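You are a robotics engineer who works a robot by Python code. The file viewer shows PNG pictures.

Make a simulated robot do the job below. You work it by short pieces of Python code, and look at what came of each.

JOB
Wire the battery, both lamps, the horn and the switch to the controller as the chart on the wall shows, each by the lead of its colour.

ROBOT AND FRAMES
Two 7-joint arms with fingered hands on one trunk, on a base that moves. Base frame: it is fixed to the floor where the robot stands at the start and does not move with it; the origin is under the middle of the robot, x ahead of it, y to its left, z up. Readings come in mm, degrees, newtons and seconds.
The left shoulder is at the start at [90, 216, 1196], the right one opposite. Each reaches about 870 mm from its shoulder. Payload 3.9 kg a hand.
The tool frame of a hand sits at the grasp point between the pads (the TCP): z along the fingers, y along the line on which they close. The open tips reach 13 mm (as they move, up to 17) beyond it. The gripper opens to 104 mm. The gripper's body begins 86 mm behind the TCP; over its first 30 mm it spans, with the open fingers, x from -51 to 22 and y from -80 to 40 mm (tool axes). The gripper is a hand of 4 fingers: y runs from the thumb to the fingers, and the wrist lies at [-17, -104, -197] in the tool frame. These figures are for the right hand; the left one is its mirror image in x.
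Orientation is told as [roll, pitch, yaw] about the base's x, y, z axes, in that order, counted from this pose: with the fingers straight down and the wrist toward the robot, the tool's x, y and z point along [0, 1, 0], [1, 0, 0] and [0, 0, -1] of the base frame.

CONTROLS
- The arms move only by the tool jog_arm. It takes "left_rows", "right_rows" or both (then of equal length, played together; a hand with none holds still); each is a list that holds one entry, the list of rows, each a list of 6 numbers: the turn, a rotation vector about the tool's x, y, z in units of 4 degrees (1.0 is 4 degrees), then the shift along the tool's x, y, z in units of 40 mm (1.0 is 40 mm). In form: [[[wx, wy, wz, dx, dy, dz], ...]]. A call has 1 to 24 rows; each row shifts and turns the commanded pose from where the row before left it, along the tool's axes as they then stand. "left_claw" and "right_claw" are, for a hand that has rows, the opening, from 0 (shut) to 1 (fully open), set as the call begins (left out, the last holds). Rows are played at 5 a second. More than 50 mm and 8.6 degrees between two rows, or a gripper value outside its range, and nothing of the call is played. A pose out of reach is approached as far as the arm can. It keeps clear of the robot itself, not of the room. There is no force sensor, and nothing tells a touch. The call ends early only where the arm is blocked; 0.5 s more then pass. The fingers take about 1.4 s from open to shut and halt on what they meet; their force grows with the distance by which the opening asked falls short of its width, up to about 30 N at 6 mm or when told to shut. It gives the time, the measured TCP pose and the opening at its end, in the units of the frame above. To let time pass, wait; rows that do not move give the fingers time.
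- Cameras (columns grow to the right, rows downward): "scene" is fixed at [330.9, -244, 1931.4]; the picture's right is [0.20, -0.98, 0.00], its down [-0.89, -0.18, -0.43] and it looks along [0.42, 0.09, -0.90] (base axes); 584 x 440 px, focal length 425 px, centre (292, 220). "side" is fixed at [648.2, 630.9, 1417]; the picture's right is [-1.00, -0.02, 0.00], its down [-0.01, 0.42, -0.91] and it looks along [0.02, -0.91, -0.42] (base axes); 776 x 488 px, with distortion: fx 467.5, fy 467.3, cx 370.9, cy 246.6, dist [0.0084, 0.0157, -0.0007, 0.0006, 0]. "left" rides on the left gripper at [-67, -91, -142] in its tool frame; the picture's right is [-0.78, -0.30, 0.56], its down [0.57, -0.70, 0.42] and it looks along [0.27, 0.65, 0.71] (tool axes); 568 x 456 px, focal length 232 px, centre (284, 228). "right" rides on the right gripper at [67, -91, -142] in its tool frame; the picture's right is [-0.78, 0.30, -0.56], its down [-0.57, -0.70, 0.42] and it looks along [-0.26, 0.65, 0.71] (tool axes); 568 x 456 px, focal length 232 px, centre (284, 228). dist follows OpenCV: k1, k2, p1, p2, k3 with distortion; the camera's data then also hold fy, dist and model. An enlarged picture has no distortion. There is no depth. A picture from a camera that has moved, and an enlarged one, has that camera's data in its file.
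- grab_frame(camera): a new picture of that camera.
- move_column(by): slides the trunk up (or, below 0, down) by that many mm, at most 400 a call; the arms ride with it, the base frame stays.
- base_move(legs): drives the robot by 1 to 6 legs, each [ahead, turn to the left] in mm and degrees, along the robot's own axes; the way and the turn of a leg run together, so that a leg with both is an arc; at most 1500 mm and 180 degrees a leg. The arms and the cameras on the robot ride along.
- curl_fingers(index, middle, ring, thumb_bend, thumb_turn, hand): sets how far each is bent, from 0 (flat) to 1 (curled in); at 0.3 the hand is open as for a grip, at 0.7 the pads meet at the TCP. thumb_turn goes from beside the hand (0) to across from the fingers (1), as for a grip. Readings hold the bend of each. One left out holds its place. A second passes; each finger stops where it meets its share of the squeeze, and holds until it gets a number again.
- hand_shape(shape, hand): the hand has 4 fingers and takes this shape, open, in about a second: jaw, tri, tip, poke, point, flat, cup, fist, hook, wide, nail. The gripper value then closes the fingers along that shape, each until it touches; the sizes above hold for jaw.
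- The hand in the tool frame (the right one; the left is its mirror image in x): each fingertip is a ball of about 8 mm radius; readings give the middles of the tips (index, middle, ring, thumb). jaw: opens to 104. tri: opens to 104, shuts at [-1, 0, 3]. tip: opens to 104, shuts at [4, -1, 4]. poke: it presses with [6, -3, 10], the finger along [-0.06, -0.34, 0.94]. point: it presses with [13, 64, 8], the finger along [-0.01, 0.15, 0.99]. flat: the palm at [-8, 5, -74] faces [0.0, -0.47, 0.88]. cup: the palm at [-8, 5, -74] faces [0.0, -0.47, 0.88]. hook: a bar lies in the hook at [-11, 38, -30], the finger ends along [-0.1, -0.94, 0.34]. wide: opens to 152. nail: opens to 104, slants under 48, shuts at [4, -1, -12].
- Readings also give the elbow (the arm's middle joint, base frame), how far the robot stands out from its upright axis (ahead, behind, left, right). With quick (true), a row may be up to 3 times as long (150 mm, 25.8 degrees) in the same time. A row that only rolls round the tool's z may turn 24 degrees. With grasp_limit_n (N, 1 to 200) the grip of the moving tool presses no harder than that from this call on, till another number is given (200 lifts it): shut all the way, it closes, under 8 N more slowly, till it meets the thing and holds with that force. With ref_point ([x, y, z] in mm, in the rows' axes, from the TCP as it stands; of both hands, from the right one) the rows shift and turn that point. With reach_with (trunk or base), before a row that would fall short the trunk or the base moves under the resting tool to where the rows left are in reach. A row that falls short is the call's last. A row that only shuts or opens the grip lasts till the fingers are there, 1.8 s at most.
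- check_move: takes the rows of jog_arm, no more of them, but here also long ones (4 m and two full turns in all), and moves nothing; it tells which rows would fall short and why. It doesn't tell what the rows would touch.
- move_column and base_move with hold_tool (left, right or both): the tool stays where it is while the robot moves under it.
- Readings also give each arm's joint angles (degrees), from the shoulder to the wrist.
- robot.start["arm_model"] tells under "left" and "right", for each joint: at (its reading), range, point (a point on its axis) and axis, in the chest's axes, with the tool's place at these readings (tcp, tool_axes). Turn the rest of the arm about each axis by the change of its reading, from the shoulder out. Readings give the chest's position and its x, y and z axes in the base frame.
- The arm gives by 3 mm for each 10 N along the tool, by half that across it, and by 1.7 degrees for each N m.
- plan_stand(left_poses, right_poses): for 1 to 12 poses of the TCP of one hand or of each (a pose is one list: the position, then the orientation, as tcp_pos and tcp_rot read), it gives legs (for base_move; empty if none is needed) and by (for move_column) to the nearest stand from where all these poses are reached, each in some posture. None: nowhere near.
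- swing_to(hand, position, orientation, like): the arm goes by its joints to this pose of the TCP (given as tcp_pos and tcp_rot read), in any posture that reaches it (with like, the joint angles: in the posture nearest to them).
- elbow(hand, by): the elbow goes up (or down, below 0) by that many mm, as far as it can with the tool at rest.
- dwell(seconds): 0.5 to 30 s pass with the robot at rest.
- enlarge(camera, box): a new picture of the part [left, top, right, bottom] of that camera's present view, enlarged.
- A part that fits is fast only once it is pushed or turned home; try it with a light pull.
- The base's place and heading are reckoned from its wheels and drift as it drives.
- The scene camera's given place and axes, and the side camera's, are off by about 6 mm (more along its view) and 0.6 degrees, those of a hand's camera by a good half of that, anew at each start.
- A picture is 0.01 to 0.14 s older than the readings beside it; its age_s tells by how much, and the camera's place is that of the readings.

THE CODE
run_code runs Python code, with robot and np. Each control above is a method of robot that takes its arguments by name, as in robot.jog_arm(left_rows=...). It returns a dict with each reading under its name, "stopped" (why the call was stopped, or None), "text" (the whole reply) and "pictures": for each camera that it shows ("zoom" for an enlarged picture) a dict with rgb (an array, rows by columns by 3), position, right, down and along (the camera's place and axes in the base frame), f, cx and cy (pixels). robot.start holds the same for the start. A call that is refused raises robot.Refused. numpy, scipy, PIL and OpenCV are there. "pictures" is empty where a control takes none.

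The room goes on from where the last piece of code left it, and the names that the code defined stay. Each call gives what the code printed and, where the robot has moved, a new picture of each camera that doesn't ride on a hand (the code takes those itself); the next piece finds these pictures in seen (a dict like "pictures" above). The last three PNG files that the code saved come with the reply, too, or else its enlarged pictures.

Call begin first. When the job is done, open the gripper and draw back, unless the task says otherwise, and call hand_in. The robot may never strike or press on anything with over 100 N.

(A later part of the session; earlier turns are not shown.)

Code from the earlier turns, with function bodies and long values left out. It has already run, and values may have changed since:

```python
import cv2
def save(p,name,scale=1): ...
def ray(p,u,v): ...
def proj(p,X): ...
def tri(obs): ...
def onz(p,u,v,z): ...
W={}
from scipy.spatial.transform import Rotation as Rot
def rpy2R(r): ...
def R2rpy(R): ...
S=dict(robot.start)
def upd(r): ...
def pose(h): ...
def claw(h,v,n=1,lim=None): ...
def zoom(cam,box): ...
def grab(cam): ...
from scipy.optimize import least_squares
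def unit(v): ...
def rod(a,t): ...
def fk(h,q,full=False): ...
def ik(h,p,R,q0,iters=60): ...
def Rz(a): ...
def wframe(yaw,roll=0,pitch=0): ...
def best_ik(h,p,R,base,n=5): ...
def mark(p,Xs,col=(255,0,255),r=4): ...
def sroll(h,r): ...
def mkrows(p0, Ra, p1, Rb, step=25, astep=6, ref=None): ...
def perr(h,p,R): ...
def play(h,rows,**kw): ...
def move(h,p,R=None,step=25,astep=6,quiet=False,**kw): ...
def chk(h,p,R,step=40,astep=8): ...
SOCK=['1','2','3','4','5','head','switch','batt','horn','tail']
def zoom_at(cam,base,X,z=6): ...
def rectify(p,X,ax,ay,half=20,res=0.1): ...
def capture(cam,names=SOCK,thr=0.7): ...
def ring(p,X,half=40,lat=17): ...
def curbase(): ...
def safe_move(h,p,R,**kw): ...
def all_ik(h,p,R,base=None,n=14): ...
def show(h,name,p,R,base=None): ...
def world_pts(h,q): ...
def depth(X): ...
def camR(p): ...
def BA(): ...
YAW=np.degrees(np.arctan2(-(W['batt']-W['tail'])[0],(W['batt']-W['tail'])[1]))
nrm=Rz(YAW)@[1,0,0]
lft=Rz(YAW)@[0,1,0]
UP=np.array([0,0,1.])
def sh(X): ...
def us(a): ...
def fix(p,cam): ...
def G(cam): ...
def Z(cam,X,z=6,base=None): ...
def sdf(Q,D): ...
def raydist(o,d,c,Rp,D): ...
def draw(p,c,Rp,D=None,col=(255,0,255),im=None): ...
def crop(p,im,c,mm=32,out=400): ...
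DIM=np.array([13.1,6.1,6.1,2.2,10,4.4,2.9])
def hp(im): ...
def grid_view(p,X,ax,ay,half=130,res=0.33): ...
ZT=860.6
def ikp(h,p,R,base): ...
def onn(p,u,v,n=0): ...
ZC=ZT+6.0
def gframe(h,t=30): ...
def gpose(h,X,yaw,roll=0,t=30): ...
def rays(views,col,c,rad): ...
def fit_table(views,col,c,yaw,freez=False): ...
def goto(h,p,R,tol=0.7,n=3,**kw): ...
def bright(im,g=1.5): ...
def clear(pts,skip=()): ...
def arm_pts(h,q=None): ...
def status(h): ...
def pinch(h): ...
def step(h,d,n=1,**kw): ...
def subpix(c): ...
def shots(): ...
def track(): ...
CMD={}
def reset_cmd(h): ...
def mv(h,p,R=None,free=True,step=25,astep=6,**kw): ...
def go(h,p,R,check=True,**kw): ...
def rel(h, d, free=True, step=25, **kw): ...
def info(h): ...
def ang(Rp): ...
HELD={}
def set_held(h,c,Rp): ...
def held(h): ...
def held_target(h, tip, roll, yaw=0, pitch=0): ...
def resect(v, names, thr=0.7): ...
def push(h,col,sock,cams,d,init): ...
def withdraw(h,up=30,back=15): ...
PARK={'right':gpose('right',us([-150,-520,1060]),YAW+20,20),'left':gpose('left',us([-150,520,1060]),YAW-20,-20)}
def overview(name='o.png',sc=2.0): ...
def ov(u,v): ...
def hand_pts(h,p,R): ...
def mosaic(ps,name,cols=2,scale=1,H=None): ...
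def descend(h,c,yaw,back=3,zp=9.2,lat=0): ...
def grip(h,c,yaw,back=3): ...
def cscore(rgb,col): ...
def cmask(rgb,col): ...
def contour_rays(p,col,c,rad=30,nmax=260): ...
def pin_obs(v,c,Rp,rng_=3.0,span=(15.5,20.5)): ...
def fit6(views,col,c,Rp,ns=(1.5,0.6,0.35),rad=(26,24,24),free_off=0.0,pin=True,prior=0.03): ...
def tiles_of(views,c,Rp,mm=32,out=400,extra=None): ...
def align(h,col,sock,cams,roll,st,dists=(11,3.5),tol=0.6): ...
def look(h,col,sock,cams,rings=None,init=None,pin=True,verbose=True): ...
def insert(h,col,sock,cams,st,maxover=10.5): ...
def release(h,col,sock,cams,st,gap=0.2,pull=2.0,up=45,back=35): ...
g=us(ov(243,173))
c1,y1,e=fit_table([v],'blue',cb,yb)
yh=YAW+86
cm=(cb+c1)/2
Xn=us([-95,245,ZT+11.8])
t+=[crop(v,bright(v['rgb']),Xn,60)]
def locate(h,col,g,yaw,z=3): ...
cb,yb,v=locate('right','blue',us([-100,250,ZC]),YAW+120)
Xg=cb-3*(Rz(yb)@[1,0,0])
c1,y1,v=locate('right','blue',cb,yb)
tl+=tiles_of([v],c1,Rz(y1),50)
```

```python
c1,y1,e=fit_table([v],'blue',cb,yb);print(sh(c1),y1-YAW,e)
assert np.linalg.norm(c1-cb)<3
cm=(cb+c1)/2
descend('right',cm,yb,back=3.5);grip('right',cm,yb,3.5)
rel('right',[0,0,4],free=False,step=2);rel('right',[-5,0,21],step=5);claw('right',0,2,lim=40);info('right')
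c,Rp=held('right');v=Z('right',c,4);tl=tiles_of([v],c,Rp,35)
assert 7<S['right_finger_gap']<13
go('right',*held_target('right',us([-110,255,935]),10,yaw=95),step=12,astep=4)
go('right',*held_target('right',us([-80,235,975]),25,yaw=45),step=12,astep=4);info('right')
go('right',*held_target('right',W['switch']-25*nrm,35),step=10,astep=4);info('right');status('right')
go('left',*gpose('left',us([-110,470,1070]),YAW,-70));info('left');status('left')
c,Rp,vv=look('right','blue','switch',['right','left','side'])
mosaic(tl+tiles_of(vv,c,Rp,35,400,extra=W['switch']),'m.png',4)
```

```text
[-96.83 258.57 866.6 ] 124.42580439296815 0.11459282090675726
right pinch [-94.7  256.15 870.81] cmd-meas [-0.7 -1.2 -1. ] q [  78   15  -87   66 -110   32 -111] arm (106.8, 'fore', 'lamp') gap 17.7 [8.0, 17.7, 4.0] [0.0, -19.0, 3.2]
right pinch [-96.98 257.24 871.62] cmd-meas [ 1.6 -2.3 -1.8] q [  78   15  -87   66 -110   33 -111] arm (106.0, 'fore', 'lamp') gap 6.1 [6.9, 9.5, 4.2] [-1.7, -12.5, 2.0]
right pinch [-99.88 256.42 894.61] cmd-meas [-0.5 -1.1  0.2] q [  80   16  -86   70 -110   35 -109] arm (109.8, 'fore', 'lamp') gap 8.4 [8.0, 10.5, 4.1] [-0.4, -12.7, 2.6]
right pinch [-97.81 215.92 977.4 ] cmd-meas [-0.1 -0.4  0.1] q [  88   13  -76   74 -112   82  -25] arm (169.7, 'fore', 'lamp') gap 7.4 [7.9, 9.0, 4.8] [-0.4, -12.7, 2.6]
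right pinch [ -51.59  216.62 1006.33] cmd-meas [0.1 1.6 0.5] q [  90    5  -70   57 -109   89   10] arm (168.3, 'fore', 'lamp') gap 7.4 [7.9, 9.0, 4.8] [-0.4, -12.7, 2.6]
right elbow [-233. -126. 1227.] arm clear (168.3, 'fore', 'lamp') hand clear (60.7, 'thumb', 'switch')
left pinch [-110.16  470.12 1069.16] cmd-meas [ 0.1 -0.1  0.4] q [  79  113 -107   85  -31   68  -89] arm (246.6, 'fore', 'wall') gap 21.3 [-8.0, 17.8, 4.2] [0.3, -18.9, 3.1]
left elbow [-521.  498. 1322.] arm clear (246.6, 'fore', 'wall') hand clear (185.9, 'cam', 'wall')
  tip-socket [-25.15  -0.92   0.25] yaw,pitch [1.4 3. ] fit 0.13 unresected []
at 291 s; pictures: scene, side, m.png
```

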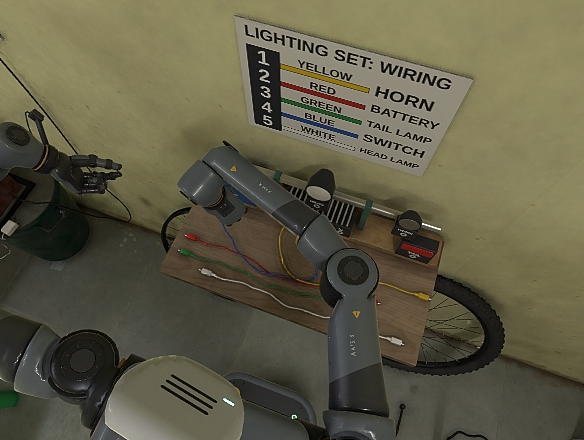

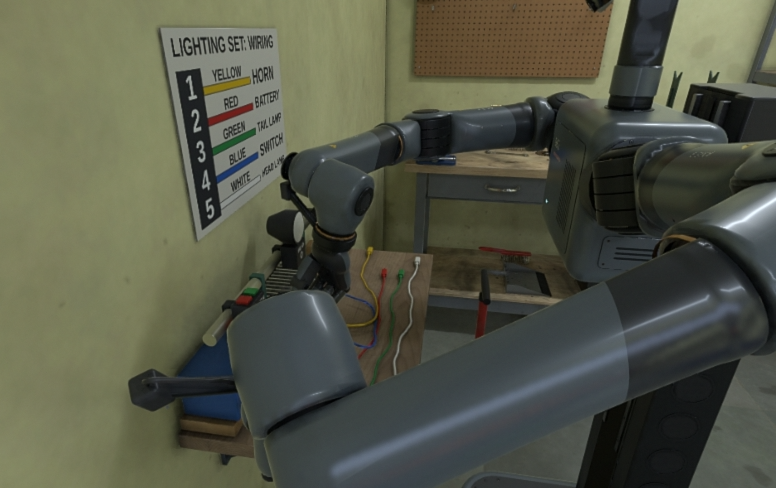

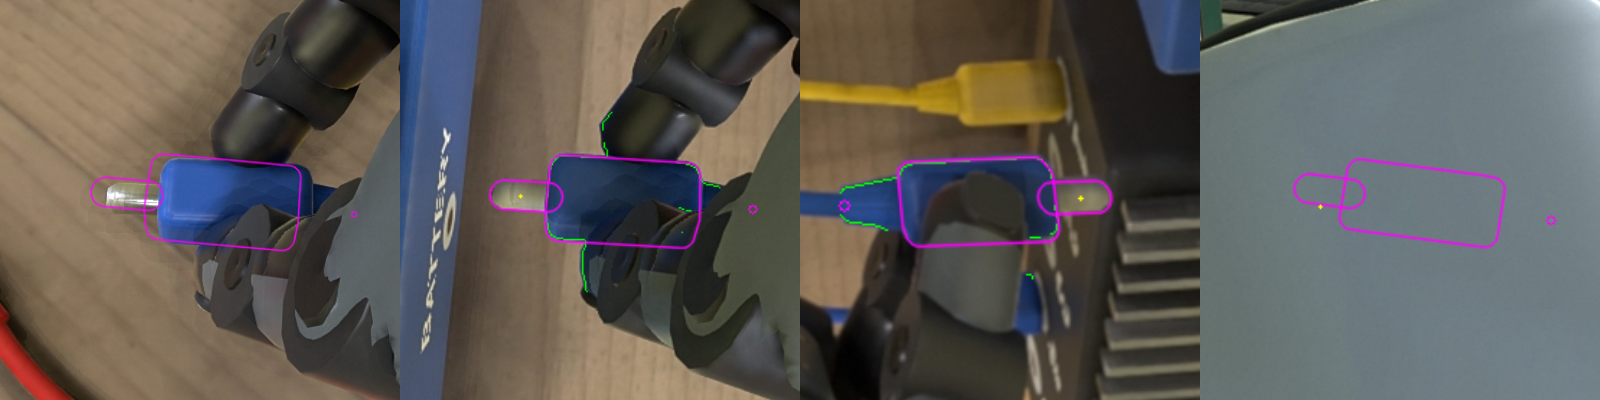

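```python
c,Rp,vv=align('right','blue','switch',['right','left'],35,(c,Rp))
mosaic(tiles_of(vv,c,Rp,32,500,extra=W['switch']),'m.png',3)
```

```text
tip-socket [-10.02   0.24   0.94] yaw,pitch [-1.  0.] fit 0.11 unresected []
  tip-socket [-4.3  -0.96  5.09] yaw,pitch [-1.2  7. ] fit 0.17 unresected []
  tip-socket [-5.91 -0.71  5.05] yaw,pitch [-1.6  7.8] fit 0.31 unresected ['right']
  tip-socket [-3.63  0.42  3.49] yaw,pitch [0.1 3.5] fit 0.31 unresected ['right']
Traceback (most recent call last):
  File "code54", line 2, in <module>
    c,Rp,vv=align('right','blue','switch',['right','left'],35,(c,Rp))
            ~~~~~^^^^^^^^^^^^^^^^^^^^^^^^^^^^^^^^^^^^^^^^^^^^^^^^^^^^
  File "code47", line 6, in align
    p,R=held_target(h,W[sock]-dist*nrm,roll);go(h,p,R,step=4,astep=2,free=dist>6)
                                             ~~^^^^^^^^^^^^^^^^^^^^^^^^^^^^^^^^^^
  File "code32", line 20, in go
    if not t.startswith('every row is in reach'): raise RuntimeError('reach: '+t.split('\n')[0])
                                                  ^^^^^^^^^^^^^^^^^^^^^^^^^^^^^^^^^^^^^^^^^^^^^^
RuntimeError: reach: right hand would fall short: row 1 (row 1: the arm is stretched; short by 2.0 mm and 3.0 degrees; no clear posture reaches the last pose from here; it does with the base 100.0 mm ahead and 0.0 to the left; it does with the tool turned by [12.0, -9.0, -1.0] degrees about the base axes; with reach_with the robot looks for a place from which the rows are in reach)
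at 296 s; pictures: scene, side, 961_zoom.png, 965_zoom.png, 967_zoom.png
```

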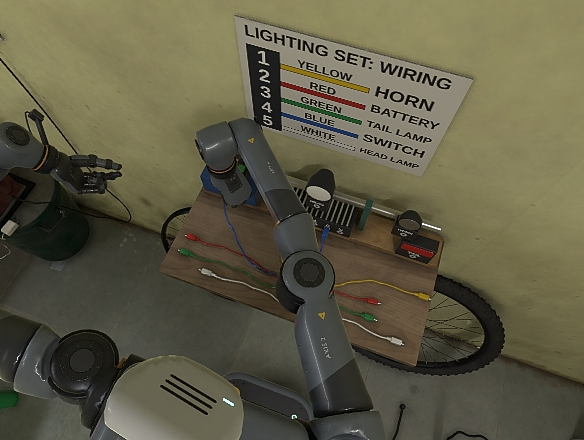

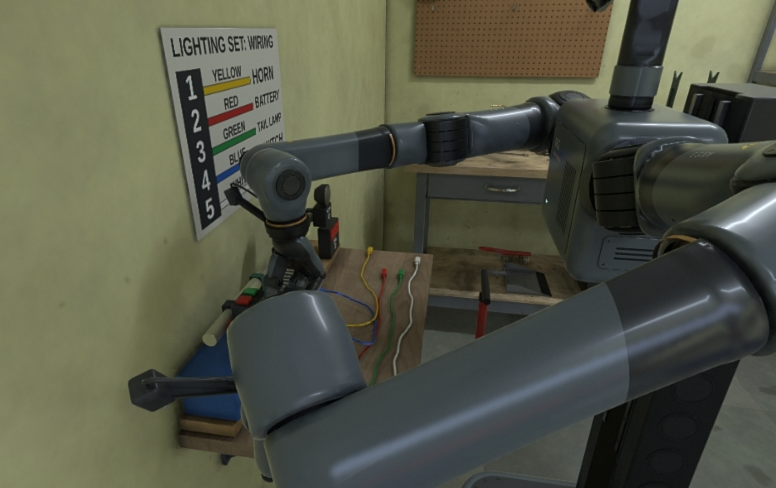

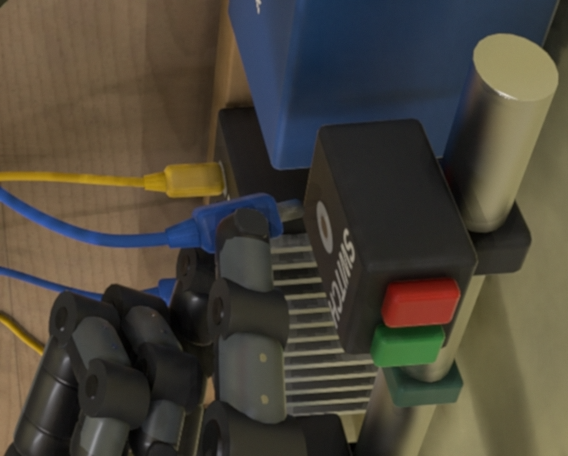

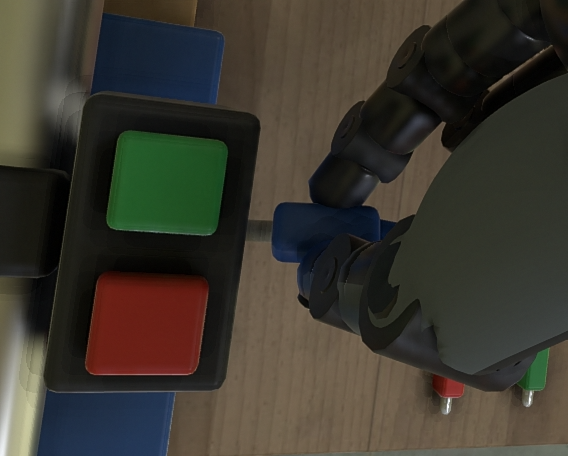

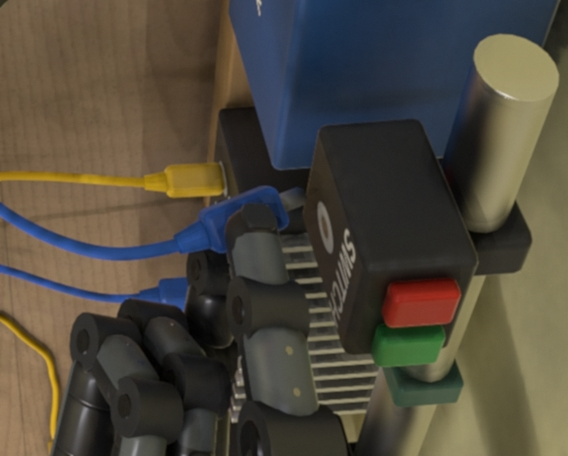

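```python
status('right')
rel('right',[-18,0,0],step=4)
cg_,Gf=gframe('right');HELD['right']=(cg_+Gf@[3,0,2.8],Gf@np.diag([1,-1,-1.]))
go('right',*held_target('right',W['switch']-22*nrm,35),step=6,astep=3);info('right')
c,Rp,vv=look('right','blue','switch',['right','left']);tl=tiles_of(vv,c,Rp,32,450,extra=W['switch'])
set_held('right',c,Rp)
go('right',*held_target('right',W['switch']-12*nrm,35),step=4,astep=2)
c,Rp,vv=look('right','blue','switch',['right','left']);tl+=tiles_of(vv,c,Rp,32,450,extra=W['switch'])
mosaic(tl,'m.png',4)
```

```text
right elbow [-266.  -54. 1239.] arm clear (97.0, 'fore', 'wall') hand clear (24.5, 'thumb', 'switch')
right pinch [ -49.01  218.28 1008.02] cmd-meas [ 0.8  0.3 -0.8] q [  95    5  -78   55 -100   84   11] arm (170.6, 'fore', 'switch') gap 7.2 [8.4, 9.0, 4.2] [-0.3, -13.7, 3.0]
  tip-socket [-21.9    1.61   0.84] yaw,pitch [2.5 4. ] fit 0.13 unresected []
  tip-socket [-12.14   0.28   0.75] yaw,pitch [0.1 0.1] fit 0.11 unresected []
at 300 s; pictures: scene, side, m.png
```

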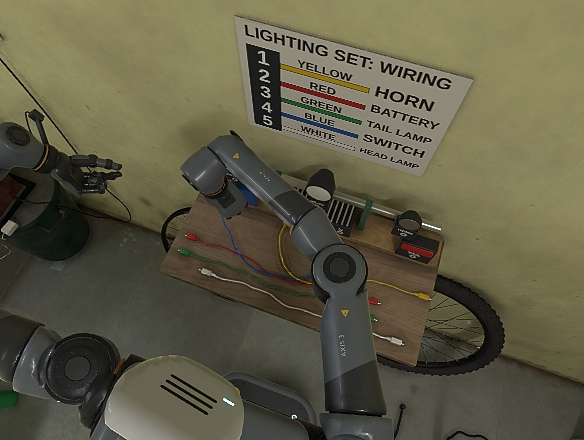

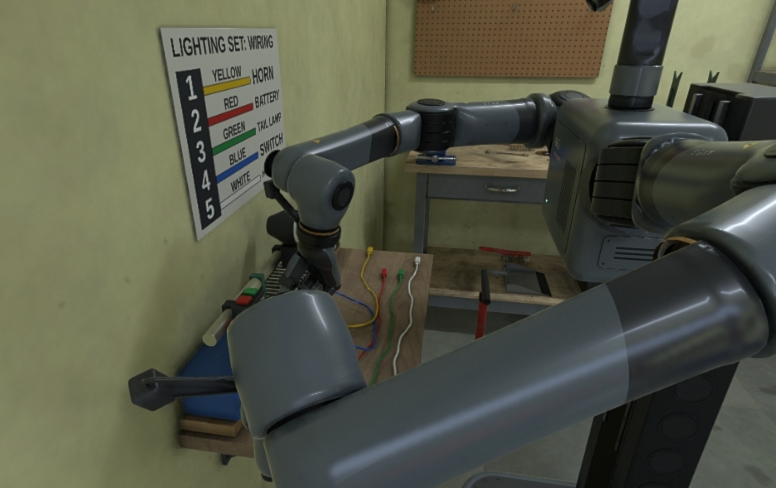

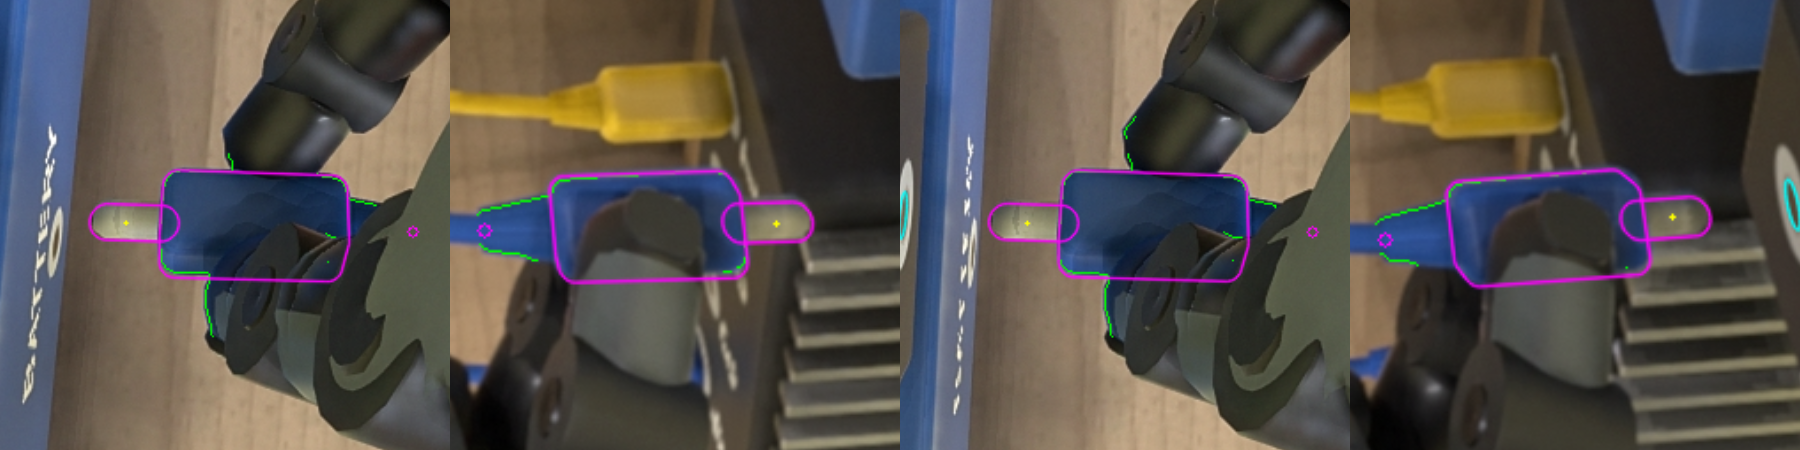

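```python
def fit_tight(views,col,c,Rp,search=(-2,2),pin=True,gate=1.8):
    c=np.array(c,float)
    for v in views: v['keepgrey']=True
    rs=[contour_rays(v,col,c+np.mean(search)*nrm,32,320) for v in views];use=[i for i,r in enumerate(rs) if r];rs=[rs[i] for i in use]
    o=np.vstack([r[0] for r in rs]);d=np.vstack([r[1] for r in rs]);px=np.vstack([r[2] for r in rs]);vi=np.concatenate([[i]*len(r[0]) for i,r in zip(use,rs)])
    mov=np.array([(1.2 if v['res'] is None else 0.3) if 'res' in v else 0.1 for v in views])
    ds=np.arange(search[0],search[1]+0.01,0.5)
    sc_=[np.exp(-(raydist(o,d,c+t*nrm,Rp,DIM)[0]/0.9)**2).sum() for t in ds];c=c+ds[int(np.argmax(sc_))]*nrm
    off=np.zeros((len(views),3))
    for fs,g in[(0.8,gate),(0.35,1.2)]:
        e0,Q=raydist(o+off[vi],d,c,Rp,DIM);k_=(np.abs(e0)<g)&(Q[:,0]>-23.5)
        pins=[]
        if pin:
            for i,v in enumerate(views):
                po=pin_obs(v,c-off[i],Rp,1.5)
                if po and po[3]>0.003: pins.append((i,)+po)
        def f(x):
            of=x[6:].reshape(-1,3)*mov[:,None];cc=c+x[:3];Rn=Rot.from_rotvec(np.radians(x[3:6])).as_matrix()@Rp
            e=raydist(o[k_]+of[vi[k_]],d[k_],cc,Rn,DIM)[0];e=np.sign(e)*fs*np.sqrt(np.log1p((e/fs)**2))*np.where(e<0,0.7,1)
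            pe=np.array([(Y+of[i]-cc-m*Rn[:,0])@b for i,Y,b,m,_ in pins]);pe=4*np.sign(pe)*0.5*np.sqrt(np.log1p((pe/0.5)**2))
            return np.r_[e,x[6:]*0.5,x[3:6]*0.3,x[:3]*0.3,pe]
        s=least_squares(f,np.zeros(6+3*len(views)),x_scale=[1,1,1,4,4,4]+[1]*3*len(views),max_nfev=25)
        c=c+s.x[:3];Rp=Rot.from_rotvec(np.radians(s.x[3:6])).as_matrix()@Rp;off=s.x[6:].reshape(-1,3)*mov[:,None]
    for i,v in enumerate(views): v['off']=off[i];v['pts']=px[k_&(vi==i)]
    return c,Rp,[int((k_&(vi==i)).sum()) for i in range(len(views))]
def lookt(h,col,sock,cams,init=None,search=(-2,2),pin=True,verbose=True):
    c,Rp=held(h) if init is None else init;vv=[]
    for cam in cams:
        v=Z(cam,c+12*nrm,3 if cam==h else (6 if cam in('side','scene') else 5))
        if v is None: continue
        if cam in('left','right'): v['res']=resect(v,SOCK)
        vv.append(v)
    c,Rp,n=fit_tight(vv,col,c,Rp,search,pin)
    if verbose: print('  tip-socket',sh(c+23*Rp[:,0])-sh(W[sock]),'yaw,pitch',ang(Rp).round(1),'n',n,'unresected',[v['cam'] for v in vv if 'res' in v and v['res'] is None])
    return c,Rp,vv
def align(h,col,sock,cams,roll,st,dists=(7,3.5),tol=0.6):
    c,Rp=st;set_held(h,c,Rp);R_fix=held_target(h,W[sock],roll)[1]
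    for dist in list(dists)+[dists[-1]]*3:
        set_held(h,c,Rp);ct,Rt=HELD[h];p=W[sock]-dist*nrm-R_fix@(ct+23*Rt[:,0]);dl=sh(p)-sh(CMD[h][0])
        if dist!=dists[0] and np.hypot(dl[1],dl[2])>3: print('correction too large',dl);break
        go(h,p,R_fix,step=3,astep=2,free=False)
        c,Rp,vv=lookt(h,col,sock,cams);e=sh(c+23*Rp[:,0])-sh(W[sock])
        if dist==dists[-1] and np.hypot(e[1],e[2])<tol: break
    set_held(h,c,Rp);info(h)
    p,R=CMD[h][:2];print('clearance when home',clear(hand_pts(h,p+(dists[-1]+14)*nrm,R)))
    t=robot.check_move(**{h+'_rows':[mkrows(p,R,p+26*nrm,R,5)]})['text'];print(t.split('\n')[0])
    return c,Rp,vv
def insert(h,col,sock,cams,st,maxover=10.5):
    c,Rp=st;dep=lambda c,Rp:(sh(c+23*Rp[:,0])-sh(W[sock]))
    got=dep(c,Rp)[0];ex=dep(*held(h))[0];lat=np.zeros(2);ok=False
    for i in range(16):
        d=(2.0-ex) if i==0 else (2.5 if got<7 else 1.5)
        a=ang(Rp);cor=np.zeros(2) if got<1.5 else np.clip(np.radians(a)*20*0.6,-1,1)*(np.abs(a)>2)
        if np.abs(lat+cor).max()>3: cor*=0
        lat+=cor
        r=rel(h,[d,cor[0],cor[1]],free=False,step=1.5);ex+=d;prev=got
        if got>1:   # the pin is in the hole: keep it there in the guess
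            e=dep(c,Rp);c=c-0.7*(e[1]*lft+e[2]*UP)
        c,Rp,vv=lookt(h,col,sock,cams,init=(c,Rp),search=(-1,min(ex+1,10.5)-got),pin=False,verbose=False);e=dep(c,Rp);got=e[0]
        print(f'   cmd {ex:5.1f} seen {got:5.2f}',e[1:].round(1),ang(Rp).round(1),'lag',(sh(CMD[h][0])-sh(pose(h)[0])).round(1),'gap',S[h+'_finger_gap'])
        if r.get('stopped'): break
        if prev>8.9 and got>8.9 and got-prev<0.35 and ex-got>7: ok=True;break
        if ex-got>maxover or (got<1.0 and ex-got>4): break
    return c,Rp,vv,ok
c,Rp,vv=align('right','blue','switch',['right','left'],35,(c,Rp))
mosaic(tiles_of(vv,c,Rp,32,500,extra=W['switch']),'m.png',3)
```

```text
tip-socket [-5.75 -0.13 -0.28] yaw,pitch [0.4 0.1] n [101, 143] unresected []
  tip-socket [-4.08  0.6  -0.08] yaw,pitch [0.7 0.1] n [87, 146] unresected []
  tip-socket [-4.19  0.58  0.31] yaw,pitch [0.7 0.2] n [90, 145] unresected []
  tip-socket [-3.61 -0.21 -1.11] yaw,pitch [ 0.4 -0.2] n [88, 146] unresected []
  tip-socket [-3.86 -0.46  0.16] yaw,pitch [ 0.2 -0.1] n [90, 144] unresected []
right pinch [ -29.96  218.52 1008.08] cmd-meas [ 0.3 -1.3  0.5] q [ 95   2 -77  45 -97  86   6] arm (151.8, 'fore', 'wall') gap 7.2 [8.4, 9.0, 4.2] [-0.3, -13.7, 3.0]
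clearance when home (25.4, 'thumb', 'switch')
every row is in reach
at 303 s; pictures: scene, side, m.png
```

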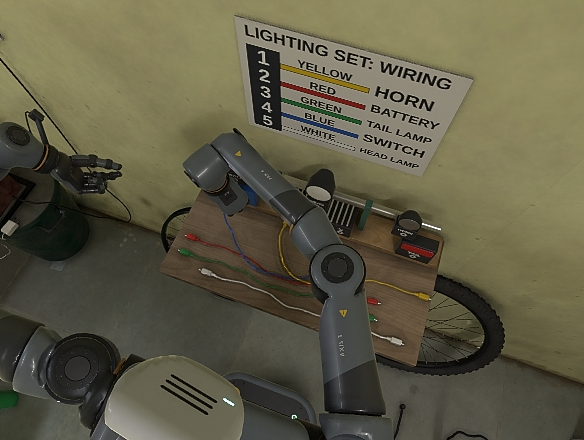

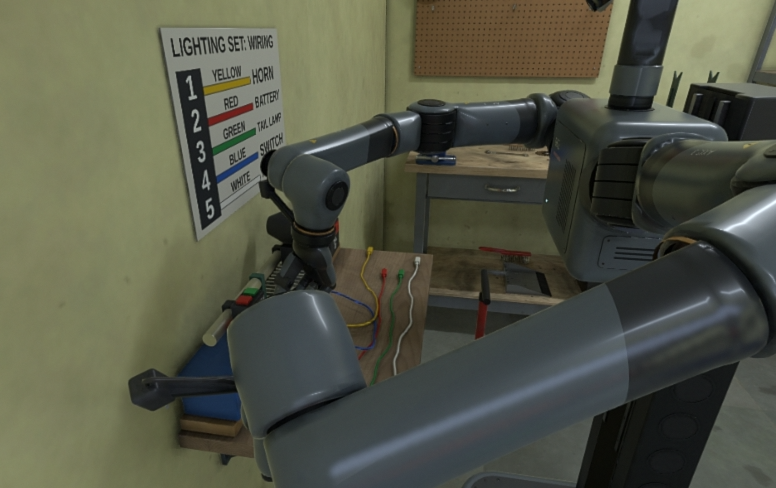

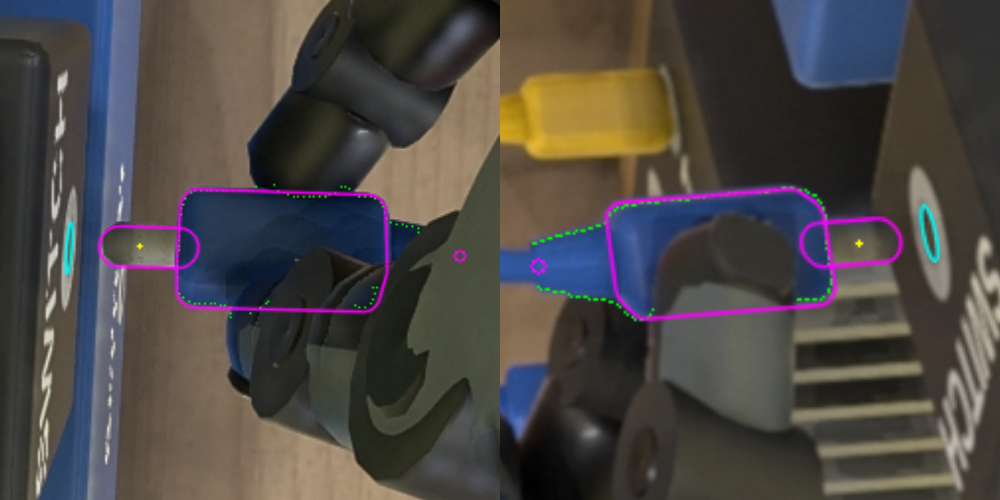

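```python
c,Rp,vv,ok=insert('right','blue','switch',['right','left'],(c,Rp));print(ok)
mosaic(tiles_of(vv,c,Rp,32,450,extra=W['switch']),'m.png',3)
```

```text
cmd   2.0 seen  1.23 [ 0.5 -0. ] [ 2.8 -2. ] lag [2.5 1.3 0.8] gap 7.2
   cmd   4.5 seen  2.20 [1.3 0.1] [ 1.8 -0.8] lag [ 1.4 -0.  -0.1] gap 7.1
   cmd   7.0 seen  2.46 [1.3 0.2] [ 3.3 -0.1] lag [2.5 0.6 1. ] gap 4.6
   cmd   9.5 seen  3.90 [1.3 0.2] [ 5.9 -0.3] lag [ 4.   1.1 -0.4] gap 4.2
   cmd  12.0 seen  4.56 [ 0.5 -0. ] [ 5.4 -0.3] lag [ 6.2  1.6 -0.6] gap 4.3
   cmd  14.5 seen  5.67 [ 0.3 -0.3] [ 3.7 -1.2] lag [ 7.   2.7 -0.4] gap 4.3
   cmd  17.0 seen  9.19 [ 0.9 -0.8] [ 2.3 -1.7] lag [ 6.7  0.4 -0.7] gap 4.4
   cmd  18.5 seen  9.10 [ 1.  -0.7] [ 1.5 -2. ] lag [ 8.  -0.  -0.8] gap 4.4
True
at 308 s; pictures: scene, side, m.png
```

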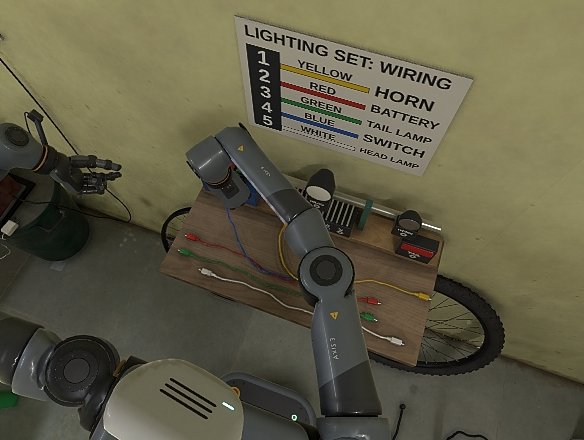

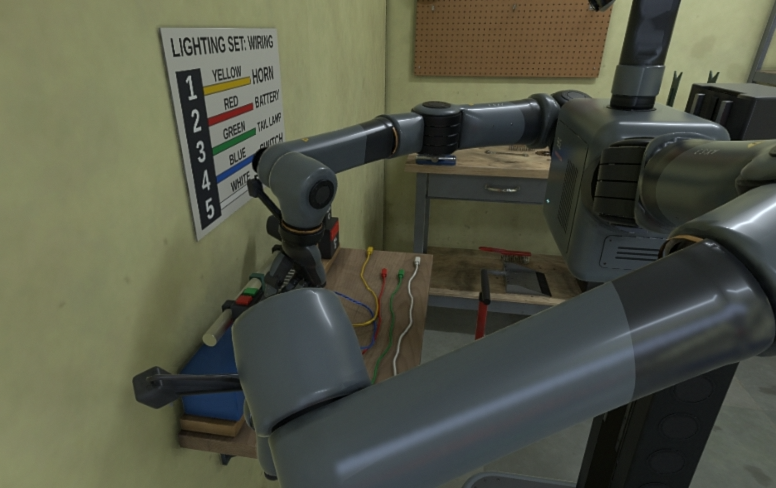

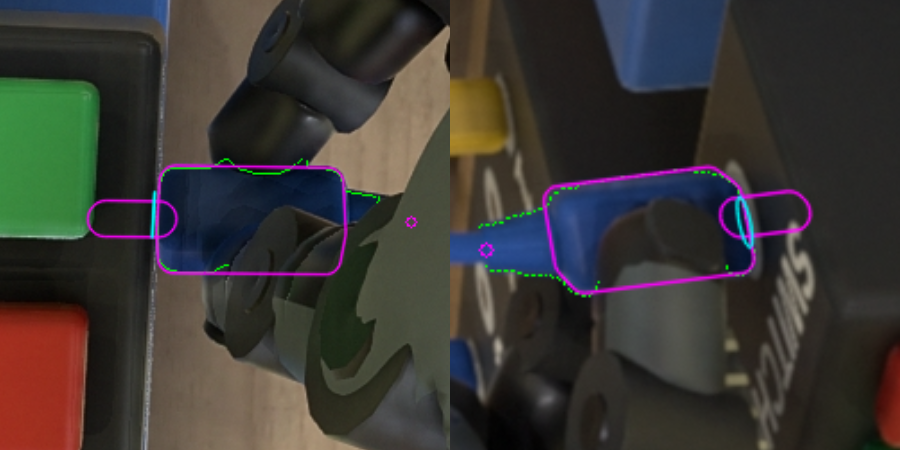

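```python
def release(h,col,sock,cams,st,gap=0.2,pull=2.0,up=45,back=35):
    c,Rp=st;lag=(sh(CMD[h][0])-sh(pose(h)[0]))
    rel(h,[-max(lag[0],0)-1-pull,-0.5*lag[1],-0.5*lag[2]],free=False,step=2)
    c,Rp,vv=lookt(h,col,sock,cams,init=(c,Rp),search=(-4,1),pin=False);print('   pulled, lag',(sh(CMD[h][0])-sh(pose(h)[0])).round(1))
    rel(h,[pull,0,0],free=False,step=2)
    claw(h,gap,3);withdraw(h,up,back);info(h)
    c,Rp,vv=lookt(h,col,sock,cams,init=(W[sock]-13.5*nrm,Rp),search=(-4,1),pin=False)
    return c,Rp,vv
c,Rp,vv=release('right','blue','switch',['right','left'],(c,Rp))
mosaic(tiles_of(vv,c,Rp,30,400,extra=W['switch']),'m.png',3)
go('right',*gpose('right',us([-150,60,1090]),YAW+10,25))
go('right',*PARK['right']);info('right')
overview()
```

```text
tip-socket [ 8.87  0.21 -0.25] yaw,pitch [-1.6 -2.9] n [127, 137] unresected ['right', 'left']
   pulled, lag [-0.8  0.4  0.8]
right pinch [ -54.76  194.5  1045.65] cmd-meas [ 0.  -0.2  0.1] q [ 97  11 -76  60 -95  90  12] arm (177.8, 'fore', 'wall') gap 22.3 [7.9, 17.6, 4.3] [-0.4, -18.3, 3.3]
  tip-socket [ 9.45  0.63 -0.2 ] yaw,pitch [-1.  -1.8] n [114, 180] unresected ['right']
right pinch [-152.54 -519.11 1062.21] cmd-meas [ 0.3 -0.1 -0.3] q [ 73 130 -90 106 -80  55 -88] arm (298.1, 'fore', 'wall') gap 22.3 [7.9, 17.6, 4.3] [-0.4, -18.3, 3.3]
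at 323 s; pictures: scene, side, m.png, o.png
```

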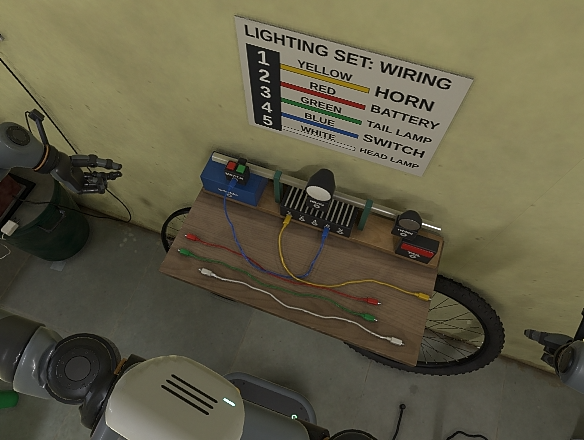

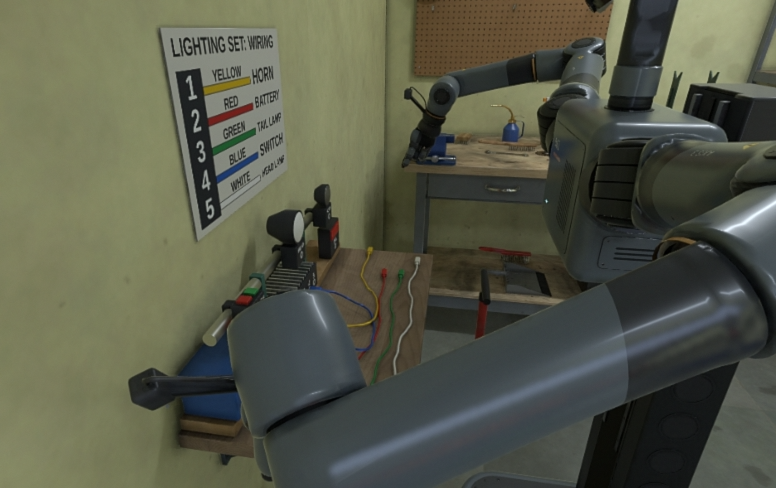

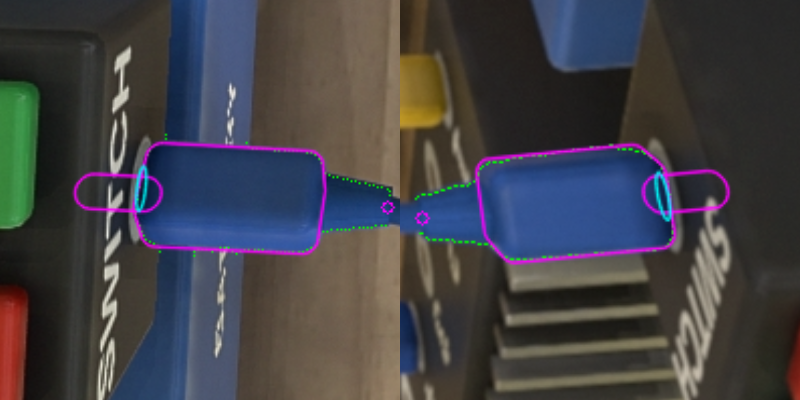

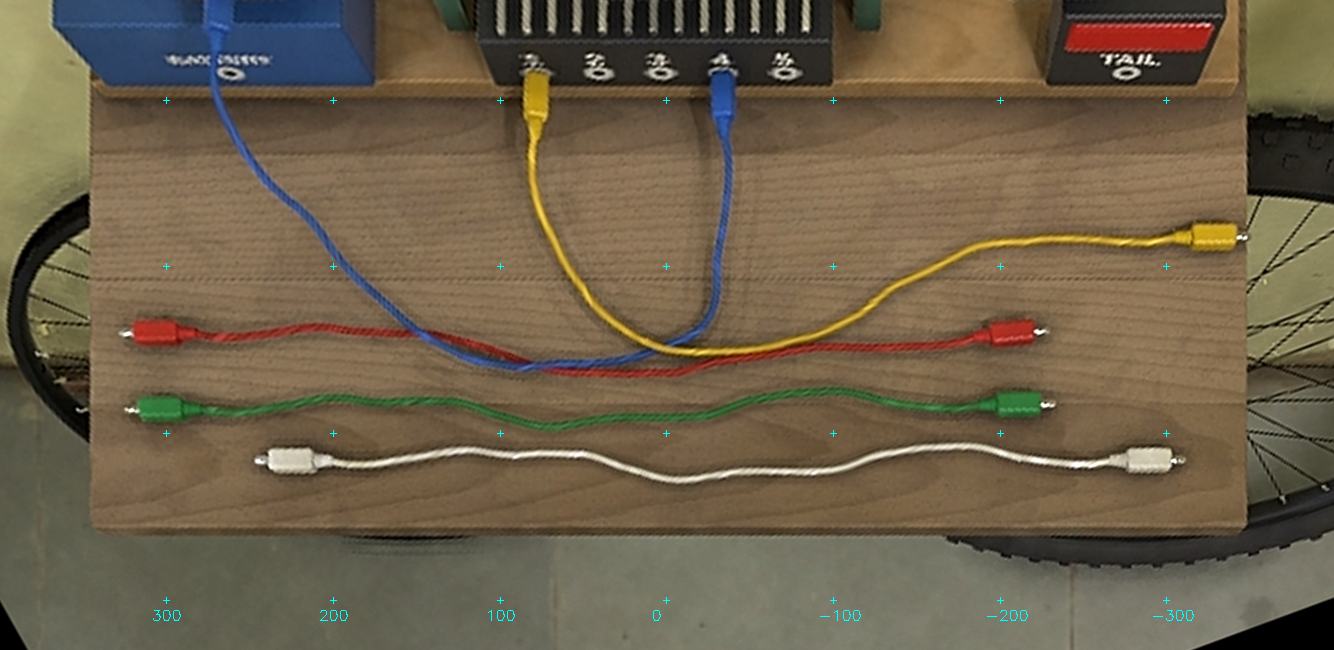

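```python
def scene_fit(col,uv,yaw):
    g=us(ov(*uv));v=Z('scene',g);c,y,e=fit_table([v],col,g,YAW+yaw);print('scene',sh(c),round(y-YAW,1),round(e,2));return c,y,tiles_of([v],c,Rz(y),35)
def hover(h,col,c,y,back=4):
    Xg=c-back*(Rz(y)@[1,0,0]);Xg[2]=ZT+9.2;print('clearance at grasp',clear(hand_pts(h,*gpose(h,Xg,y)),skip=['table']))
    go(h,*gpose(h,Xg+[0,0,70],y));
    if S[h+'_elbow'][2]<1160: upd(robot.elbow(hand=h,by=50));reset_cmd(h)
    go(h,*gpose(h,Xg+[0,0,32],y),step=10);info(h)
    v=Z(h,c,3);c1,y1,e=fit_table([v],col,c,y);print('own',sh(c1),round(y1-YAW,1),round(e,2))
    return c1,y1,tiles_of([v],c1,Rz(y1),45)
def pick(h,c,y,back=4,lat=0):
    descend(h,c,y,back=back,lat=lat);grip(h,c,y,back-1.5)
    rel(h,[0,0,4],free=False,step=2);rel(h,[0,0,21],step=5);claw(h,0,2,lim=40);info(h)
    c,Rp=held(h);v=Z(h,c,4);return tiles_of([v],c,Rp,35)
cb,yb,tl=scene_fit('red',(1012,331),-90)
go('left',*gpose('left',us([-160,330,1090]),YAW-15,-20))
go('left',*gpose('left',us([-170,80,1070]),YAW-50))
go('left',*gpose('left',us([-160,-150,1000]),YAW-80));status('left')
c1,y1,t=hover('left','red',cb,yb);tl+=t
assert np.linalg.norm(c1-cb)<3
tl+=pick('left',(cb+c1)/2,yb)
mosaic(tl,'m.png',4)
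```

```text
scene [-139.85 -207.07  866.6 ] -84.5 0.12
left elbow [-232.  226. 1313.] arm clear (242.3, 'fore', 'lamp') hand clear (139.4, 'pip', 'horn')
clearance at grasp (96.7, 'pip', 'board')
left pinch [-139.76 -204.84  901.59] cmd-meas [-0.3  1.2  0.1] q [  94   13  -96   90 -133   65  -36] arm (164.6, 'fore', 'table') gap 21.3 [-8.0, 17.8, 4.2] [0.3, -18.9, 3.1]
own [-139.89 -207.48  866.6 ] -82.9 0.18
left pinch [-140.83 -202.48  869.83] cmd-meas [ 0.6 -0.8 -0. ] q [  91   11  -98   88 -136   63  -34] arm (133.9, 'fore', 'table') gap 21.4 [-7.6, 17.3, 4.0] [0.3, -18.9, 3.1]
left pinch [-142.42 -204.73  870.24] cmd-meas [ 2.2  1.4 -0.4] q [  91   11  -98   88 -136   62  -34] arm (134.6, 'fore', 'table') gap 8.6 [-8.5, 9.2, 2.6] [2.2, -11.8, 2.4]
left pinch [-141.86 -202.93  895.03] cmd-meas [ 1.2 -0.3 -0.1] q [  93   13  -96   90 -133   64  -35] arm (158.5, 'fore', 'table') gap 8.9 [-7.9, 9.7, 3.5] [-0.2, -13.1, 2.3]
at 341 s; pictures: scene, side, m.png
```

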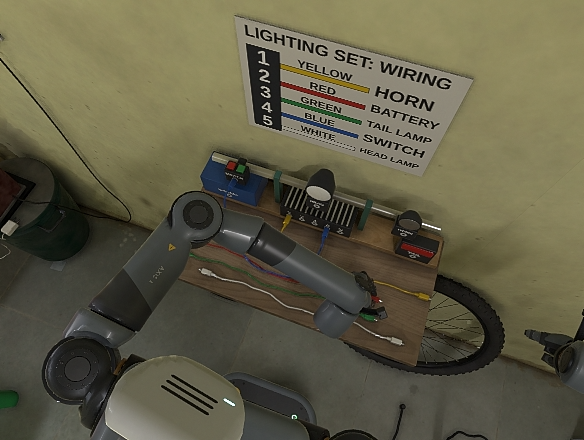

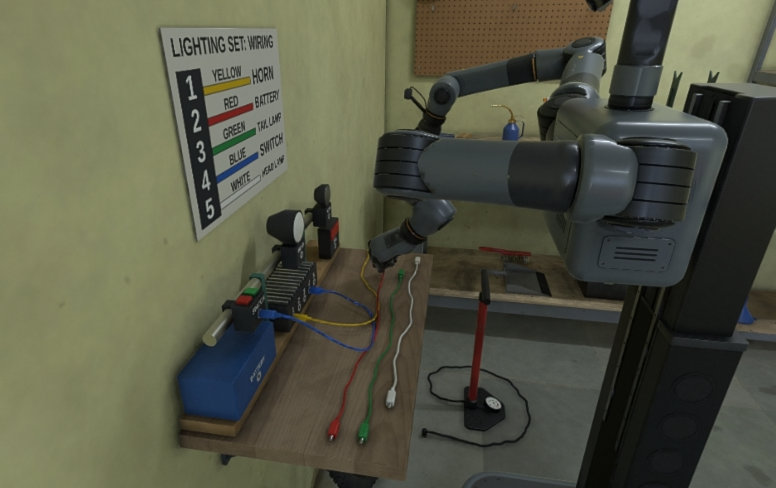

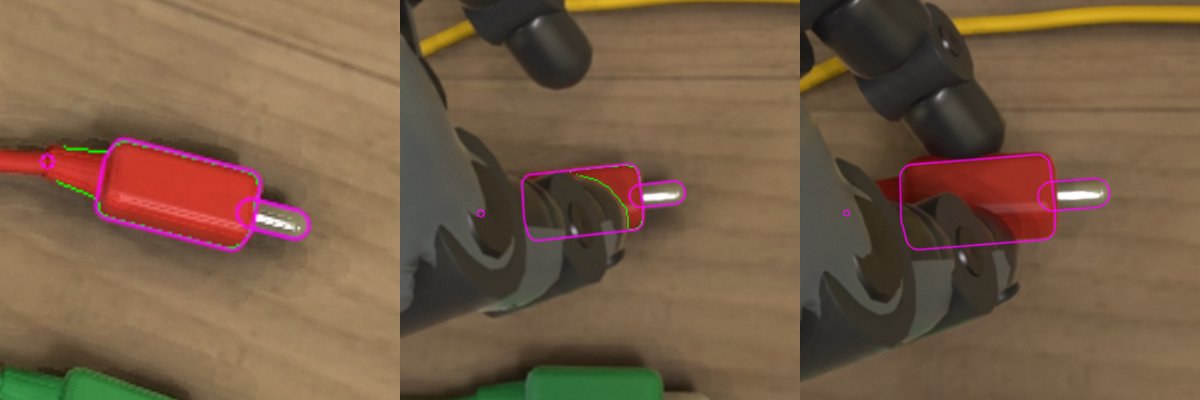

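```python
for r_ in(0,-5,-10,-15): print(r_,clear(hand_pts('left',*held_target('left',W['2']+13*nrm,r_))))
rel('left',[0,-60,0],step=10)
go('left',*held_target('left',us([-105,-215,950]),0,yaw=-60),step=12,astep=4)
go('left',*held_target('left',us([-70,-80,952]),0,yaw=-30),step=12,astep=4)
go('left',*held_target('left',us([-50,25,945]),-5,yaw=-5),step=12,astep=4)
go('left',*held_target('left',us([-30,36,925]),-8),step=10,astep=3);info('left');status('left')
go('right',*gpose('right',us([-140,-380,1020]),YAW,50))
go('right',*gpose('right',us([-110,-290,990]),YAW,70));info('right')
c,Rp,vv=look('left','red','2',['left','side','right'])
mosaic(tiles_of(vv,c,Rp,50,450,extra=W['2']),'m.png',3)
```

```text
0 (-3.2, 'cam', 'lamp')
-5 (9.2, 'cam', 'lamp')
-10 (19.0, 'thumb', 'ctrl')
-15 (17.8, 'thumb', 'ctrl')
left pinch [-55.38  33.97 929.05] cmd-meas [-0.1  1.1 -0.9] q [  94   16 -101   73 -106  103    8] arm (110.7, 'fore', 'lamp') gap 9.1 [-7.7, 8.4, 4.5] [-1.0, -12.9, 3.0]
left elbow [-228.  187. 1257.] arm clear (110.7, 'fore', 'lamp') hand clear (46.0, 'cam', 'lamp')
right pinch [-107.92 -292.07  989.07] cmd-meas [-1.2  1.2  0.5] q [  68  110 -100  112  -40   40  -72] arm (220.0, 'fore', 'horn') gap 22.3 [7.9, 17.6, 4.3] [-0.4, -18.3, 3.3]
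  tip-socket [-28.82  -3.42  23.43] yaw,pitch [-0.1  0.5] fit 0.19 unresected []
at 353 s; pictures: scene, side, m.png
```

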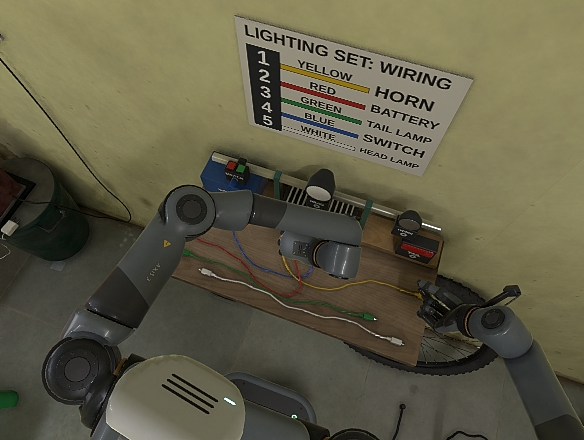

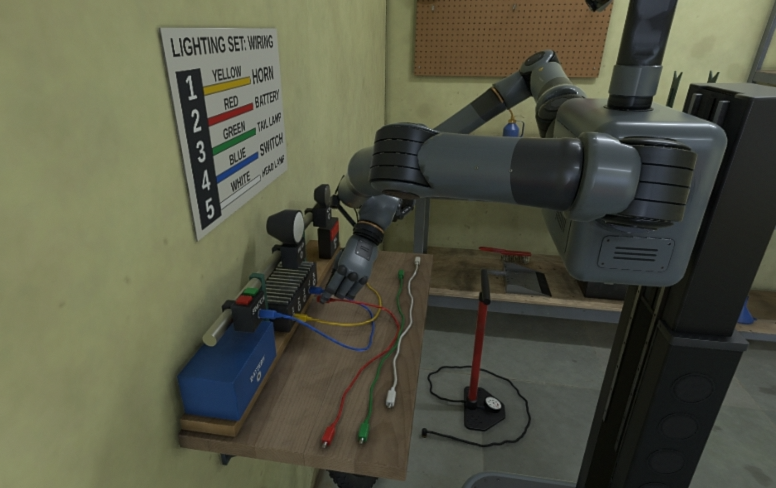

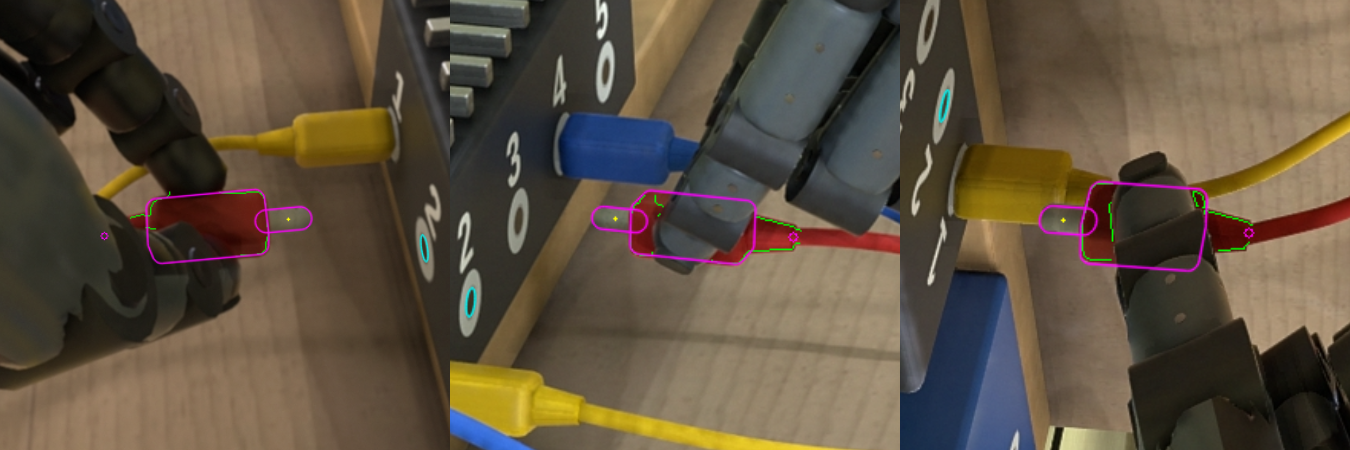

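```python
set_held('left',c,Rp);cams=['left','side','right']
go('left',*held_target('left',W['2']-14*nrm,-9),step=5,astep=2)
c,Rp,vv=look('left','red','2',cams)
assert np.linalg.norm(c-held('left')[0])<3 and np.abs(ang(Rp)).max()<4
c,Rp,vv=align('left','red','2',cams,-9,(c,Rp))
mosaic(tiles_of(vv,c,Rp,40,450,extra=W['2']),'m.png',3)
```

```text
tip-socket [-14.11   1.06  -2.03] yaw,pitch [-1.1 -1.2] fit 0.18 unresected []
  tip-socket [-6.6   1.74  1.53] yaw,pitch [0.6 0.2] n [187, 160, 137] unresected []
  tip-socket [-3.69 -1.23 -0.49] yaw,pitch [0.5 0.1] n [208, 165, 141] unresected []
  tip-socket [-2.73  2.03  0.63] yaw,pitch [0.7 0.6] n [196, 160, 140] unresected []
  tip-socket [-3.9  -0.13 -0.09] yaw,pitch [0.9 0.1] n [204, 158, 140] unresected []
left pinch [-30.44  36.34 906.34] cmd-meas [-0.3 -2.1 -1.7] q [  92   12 -103   63 -108  101    5] arm (88.2, 'fore', 'lamp') gap 9.1 [-8.9, 8.6, 2.5] [0.4, -12.5, 3.1]
clearance when home (19.4, 'thumb', 'ctrl')
every row is in reach
at 357 s; pictures: scene, side, m.png
```

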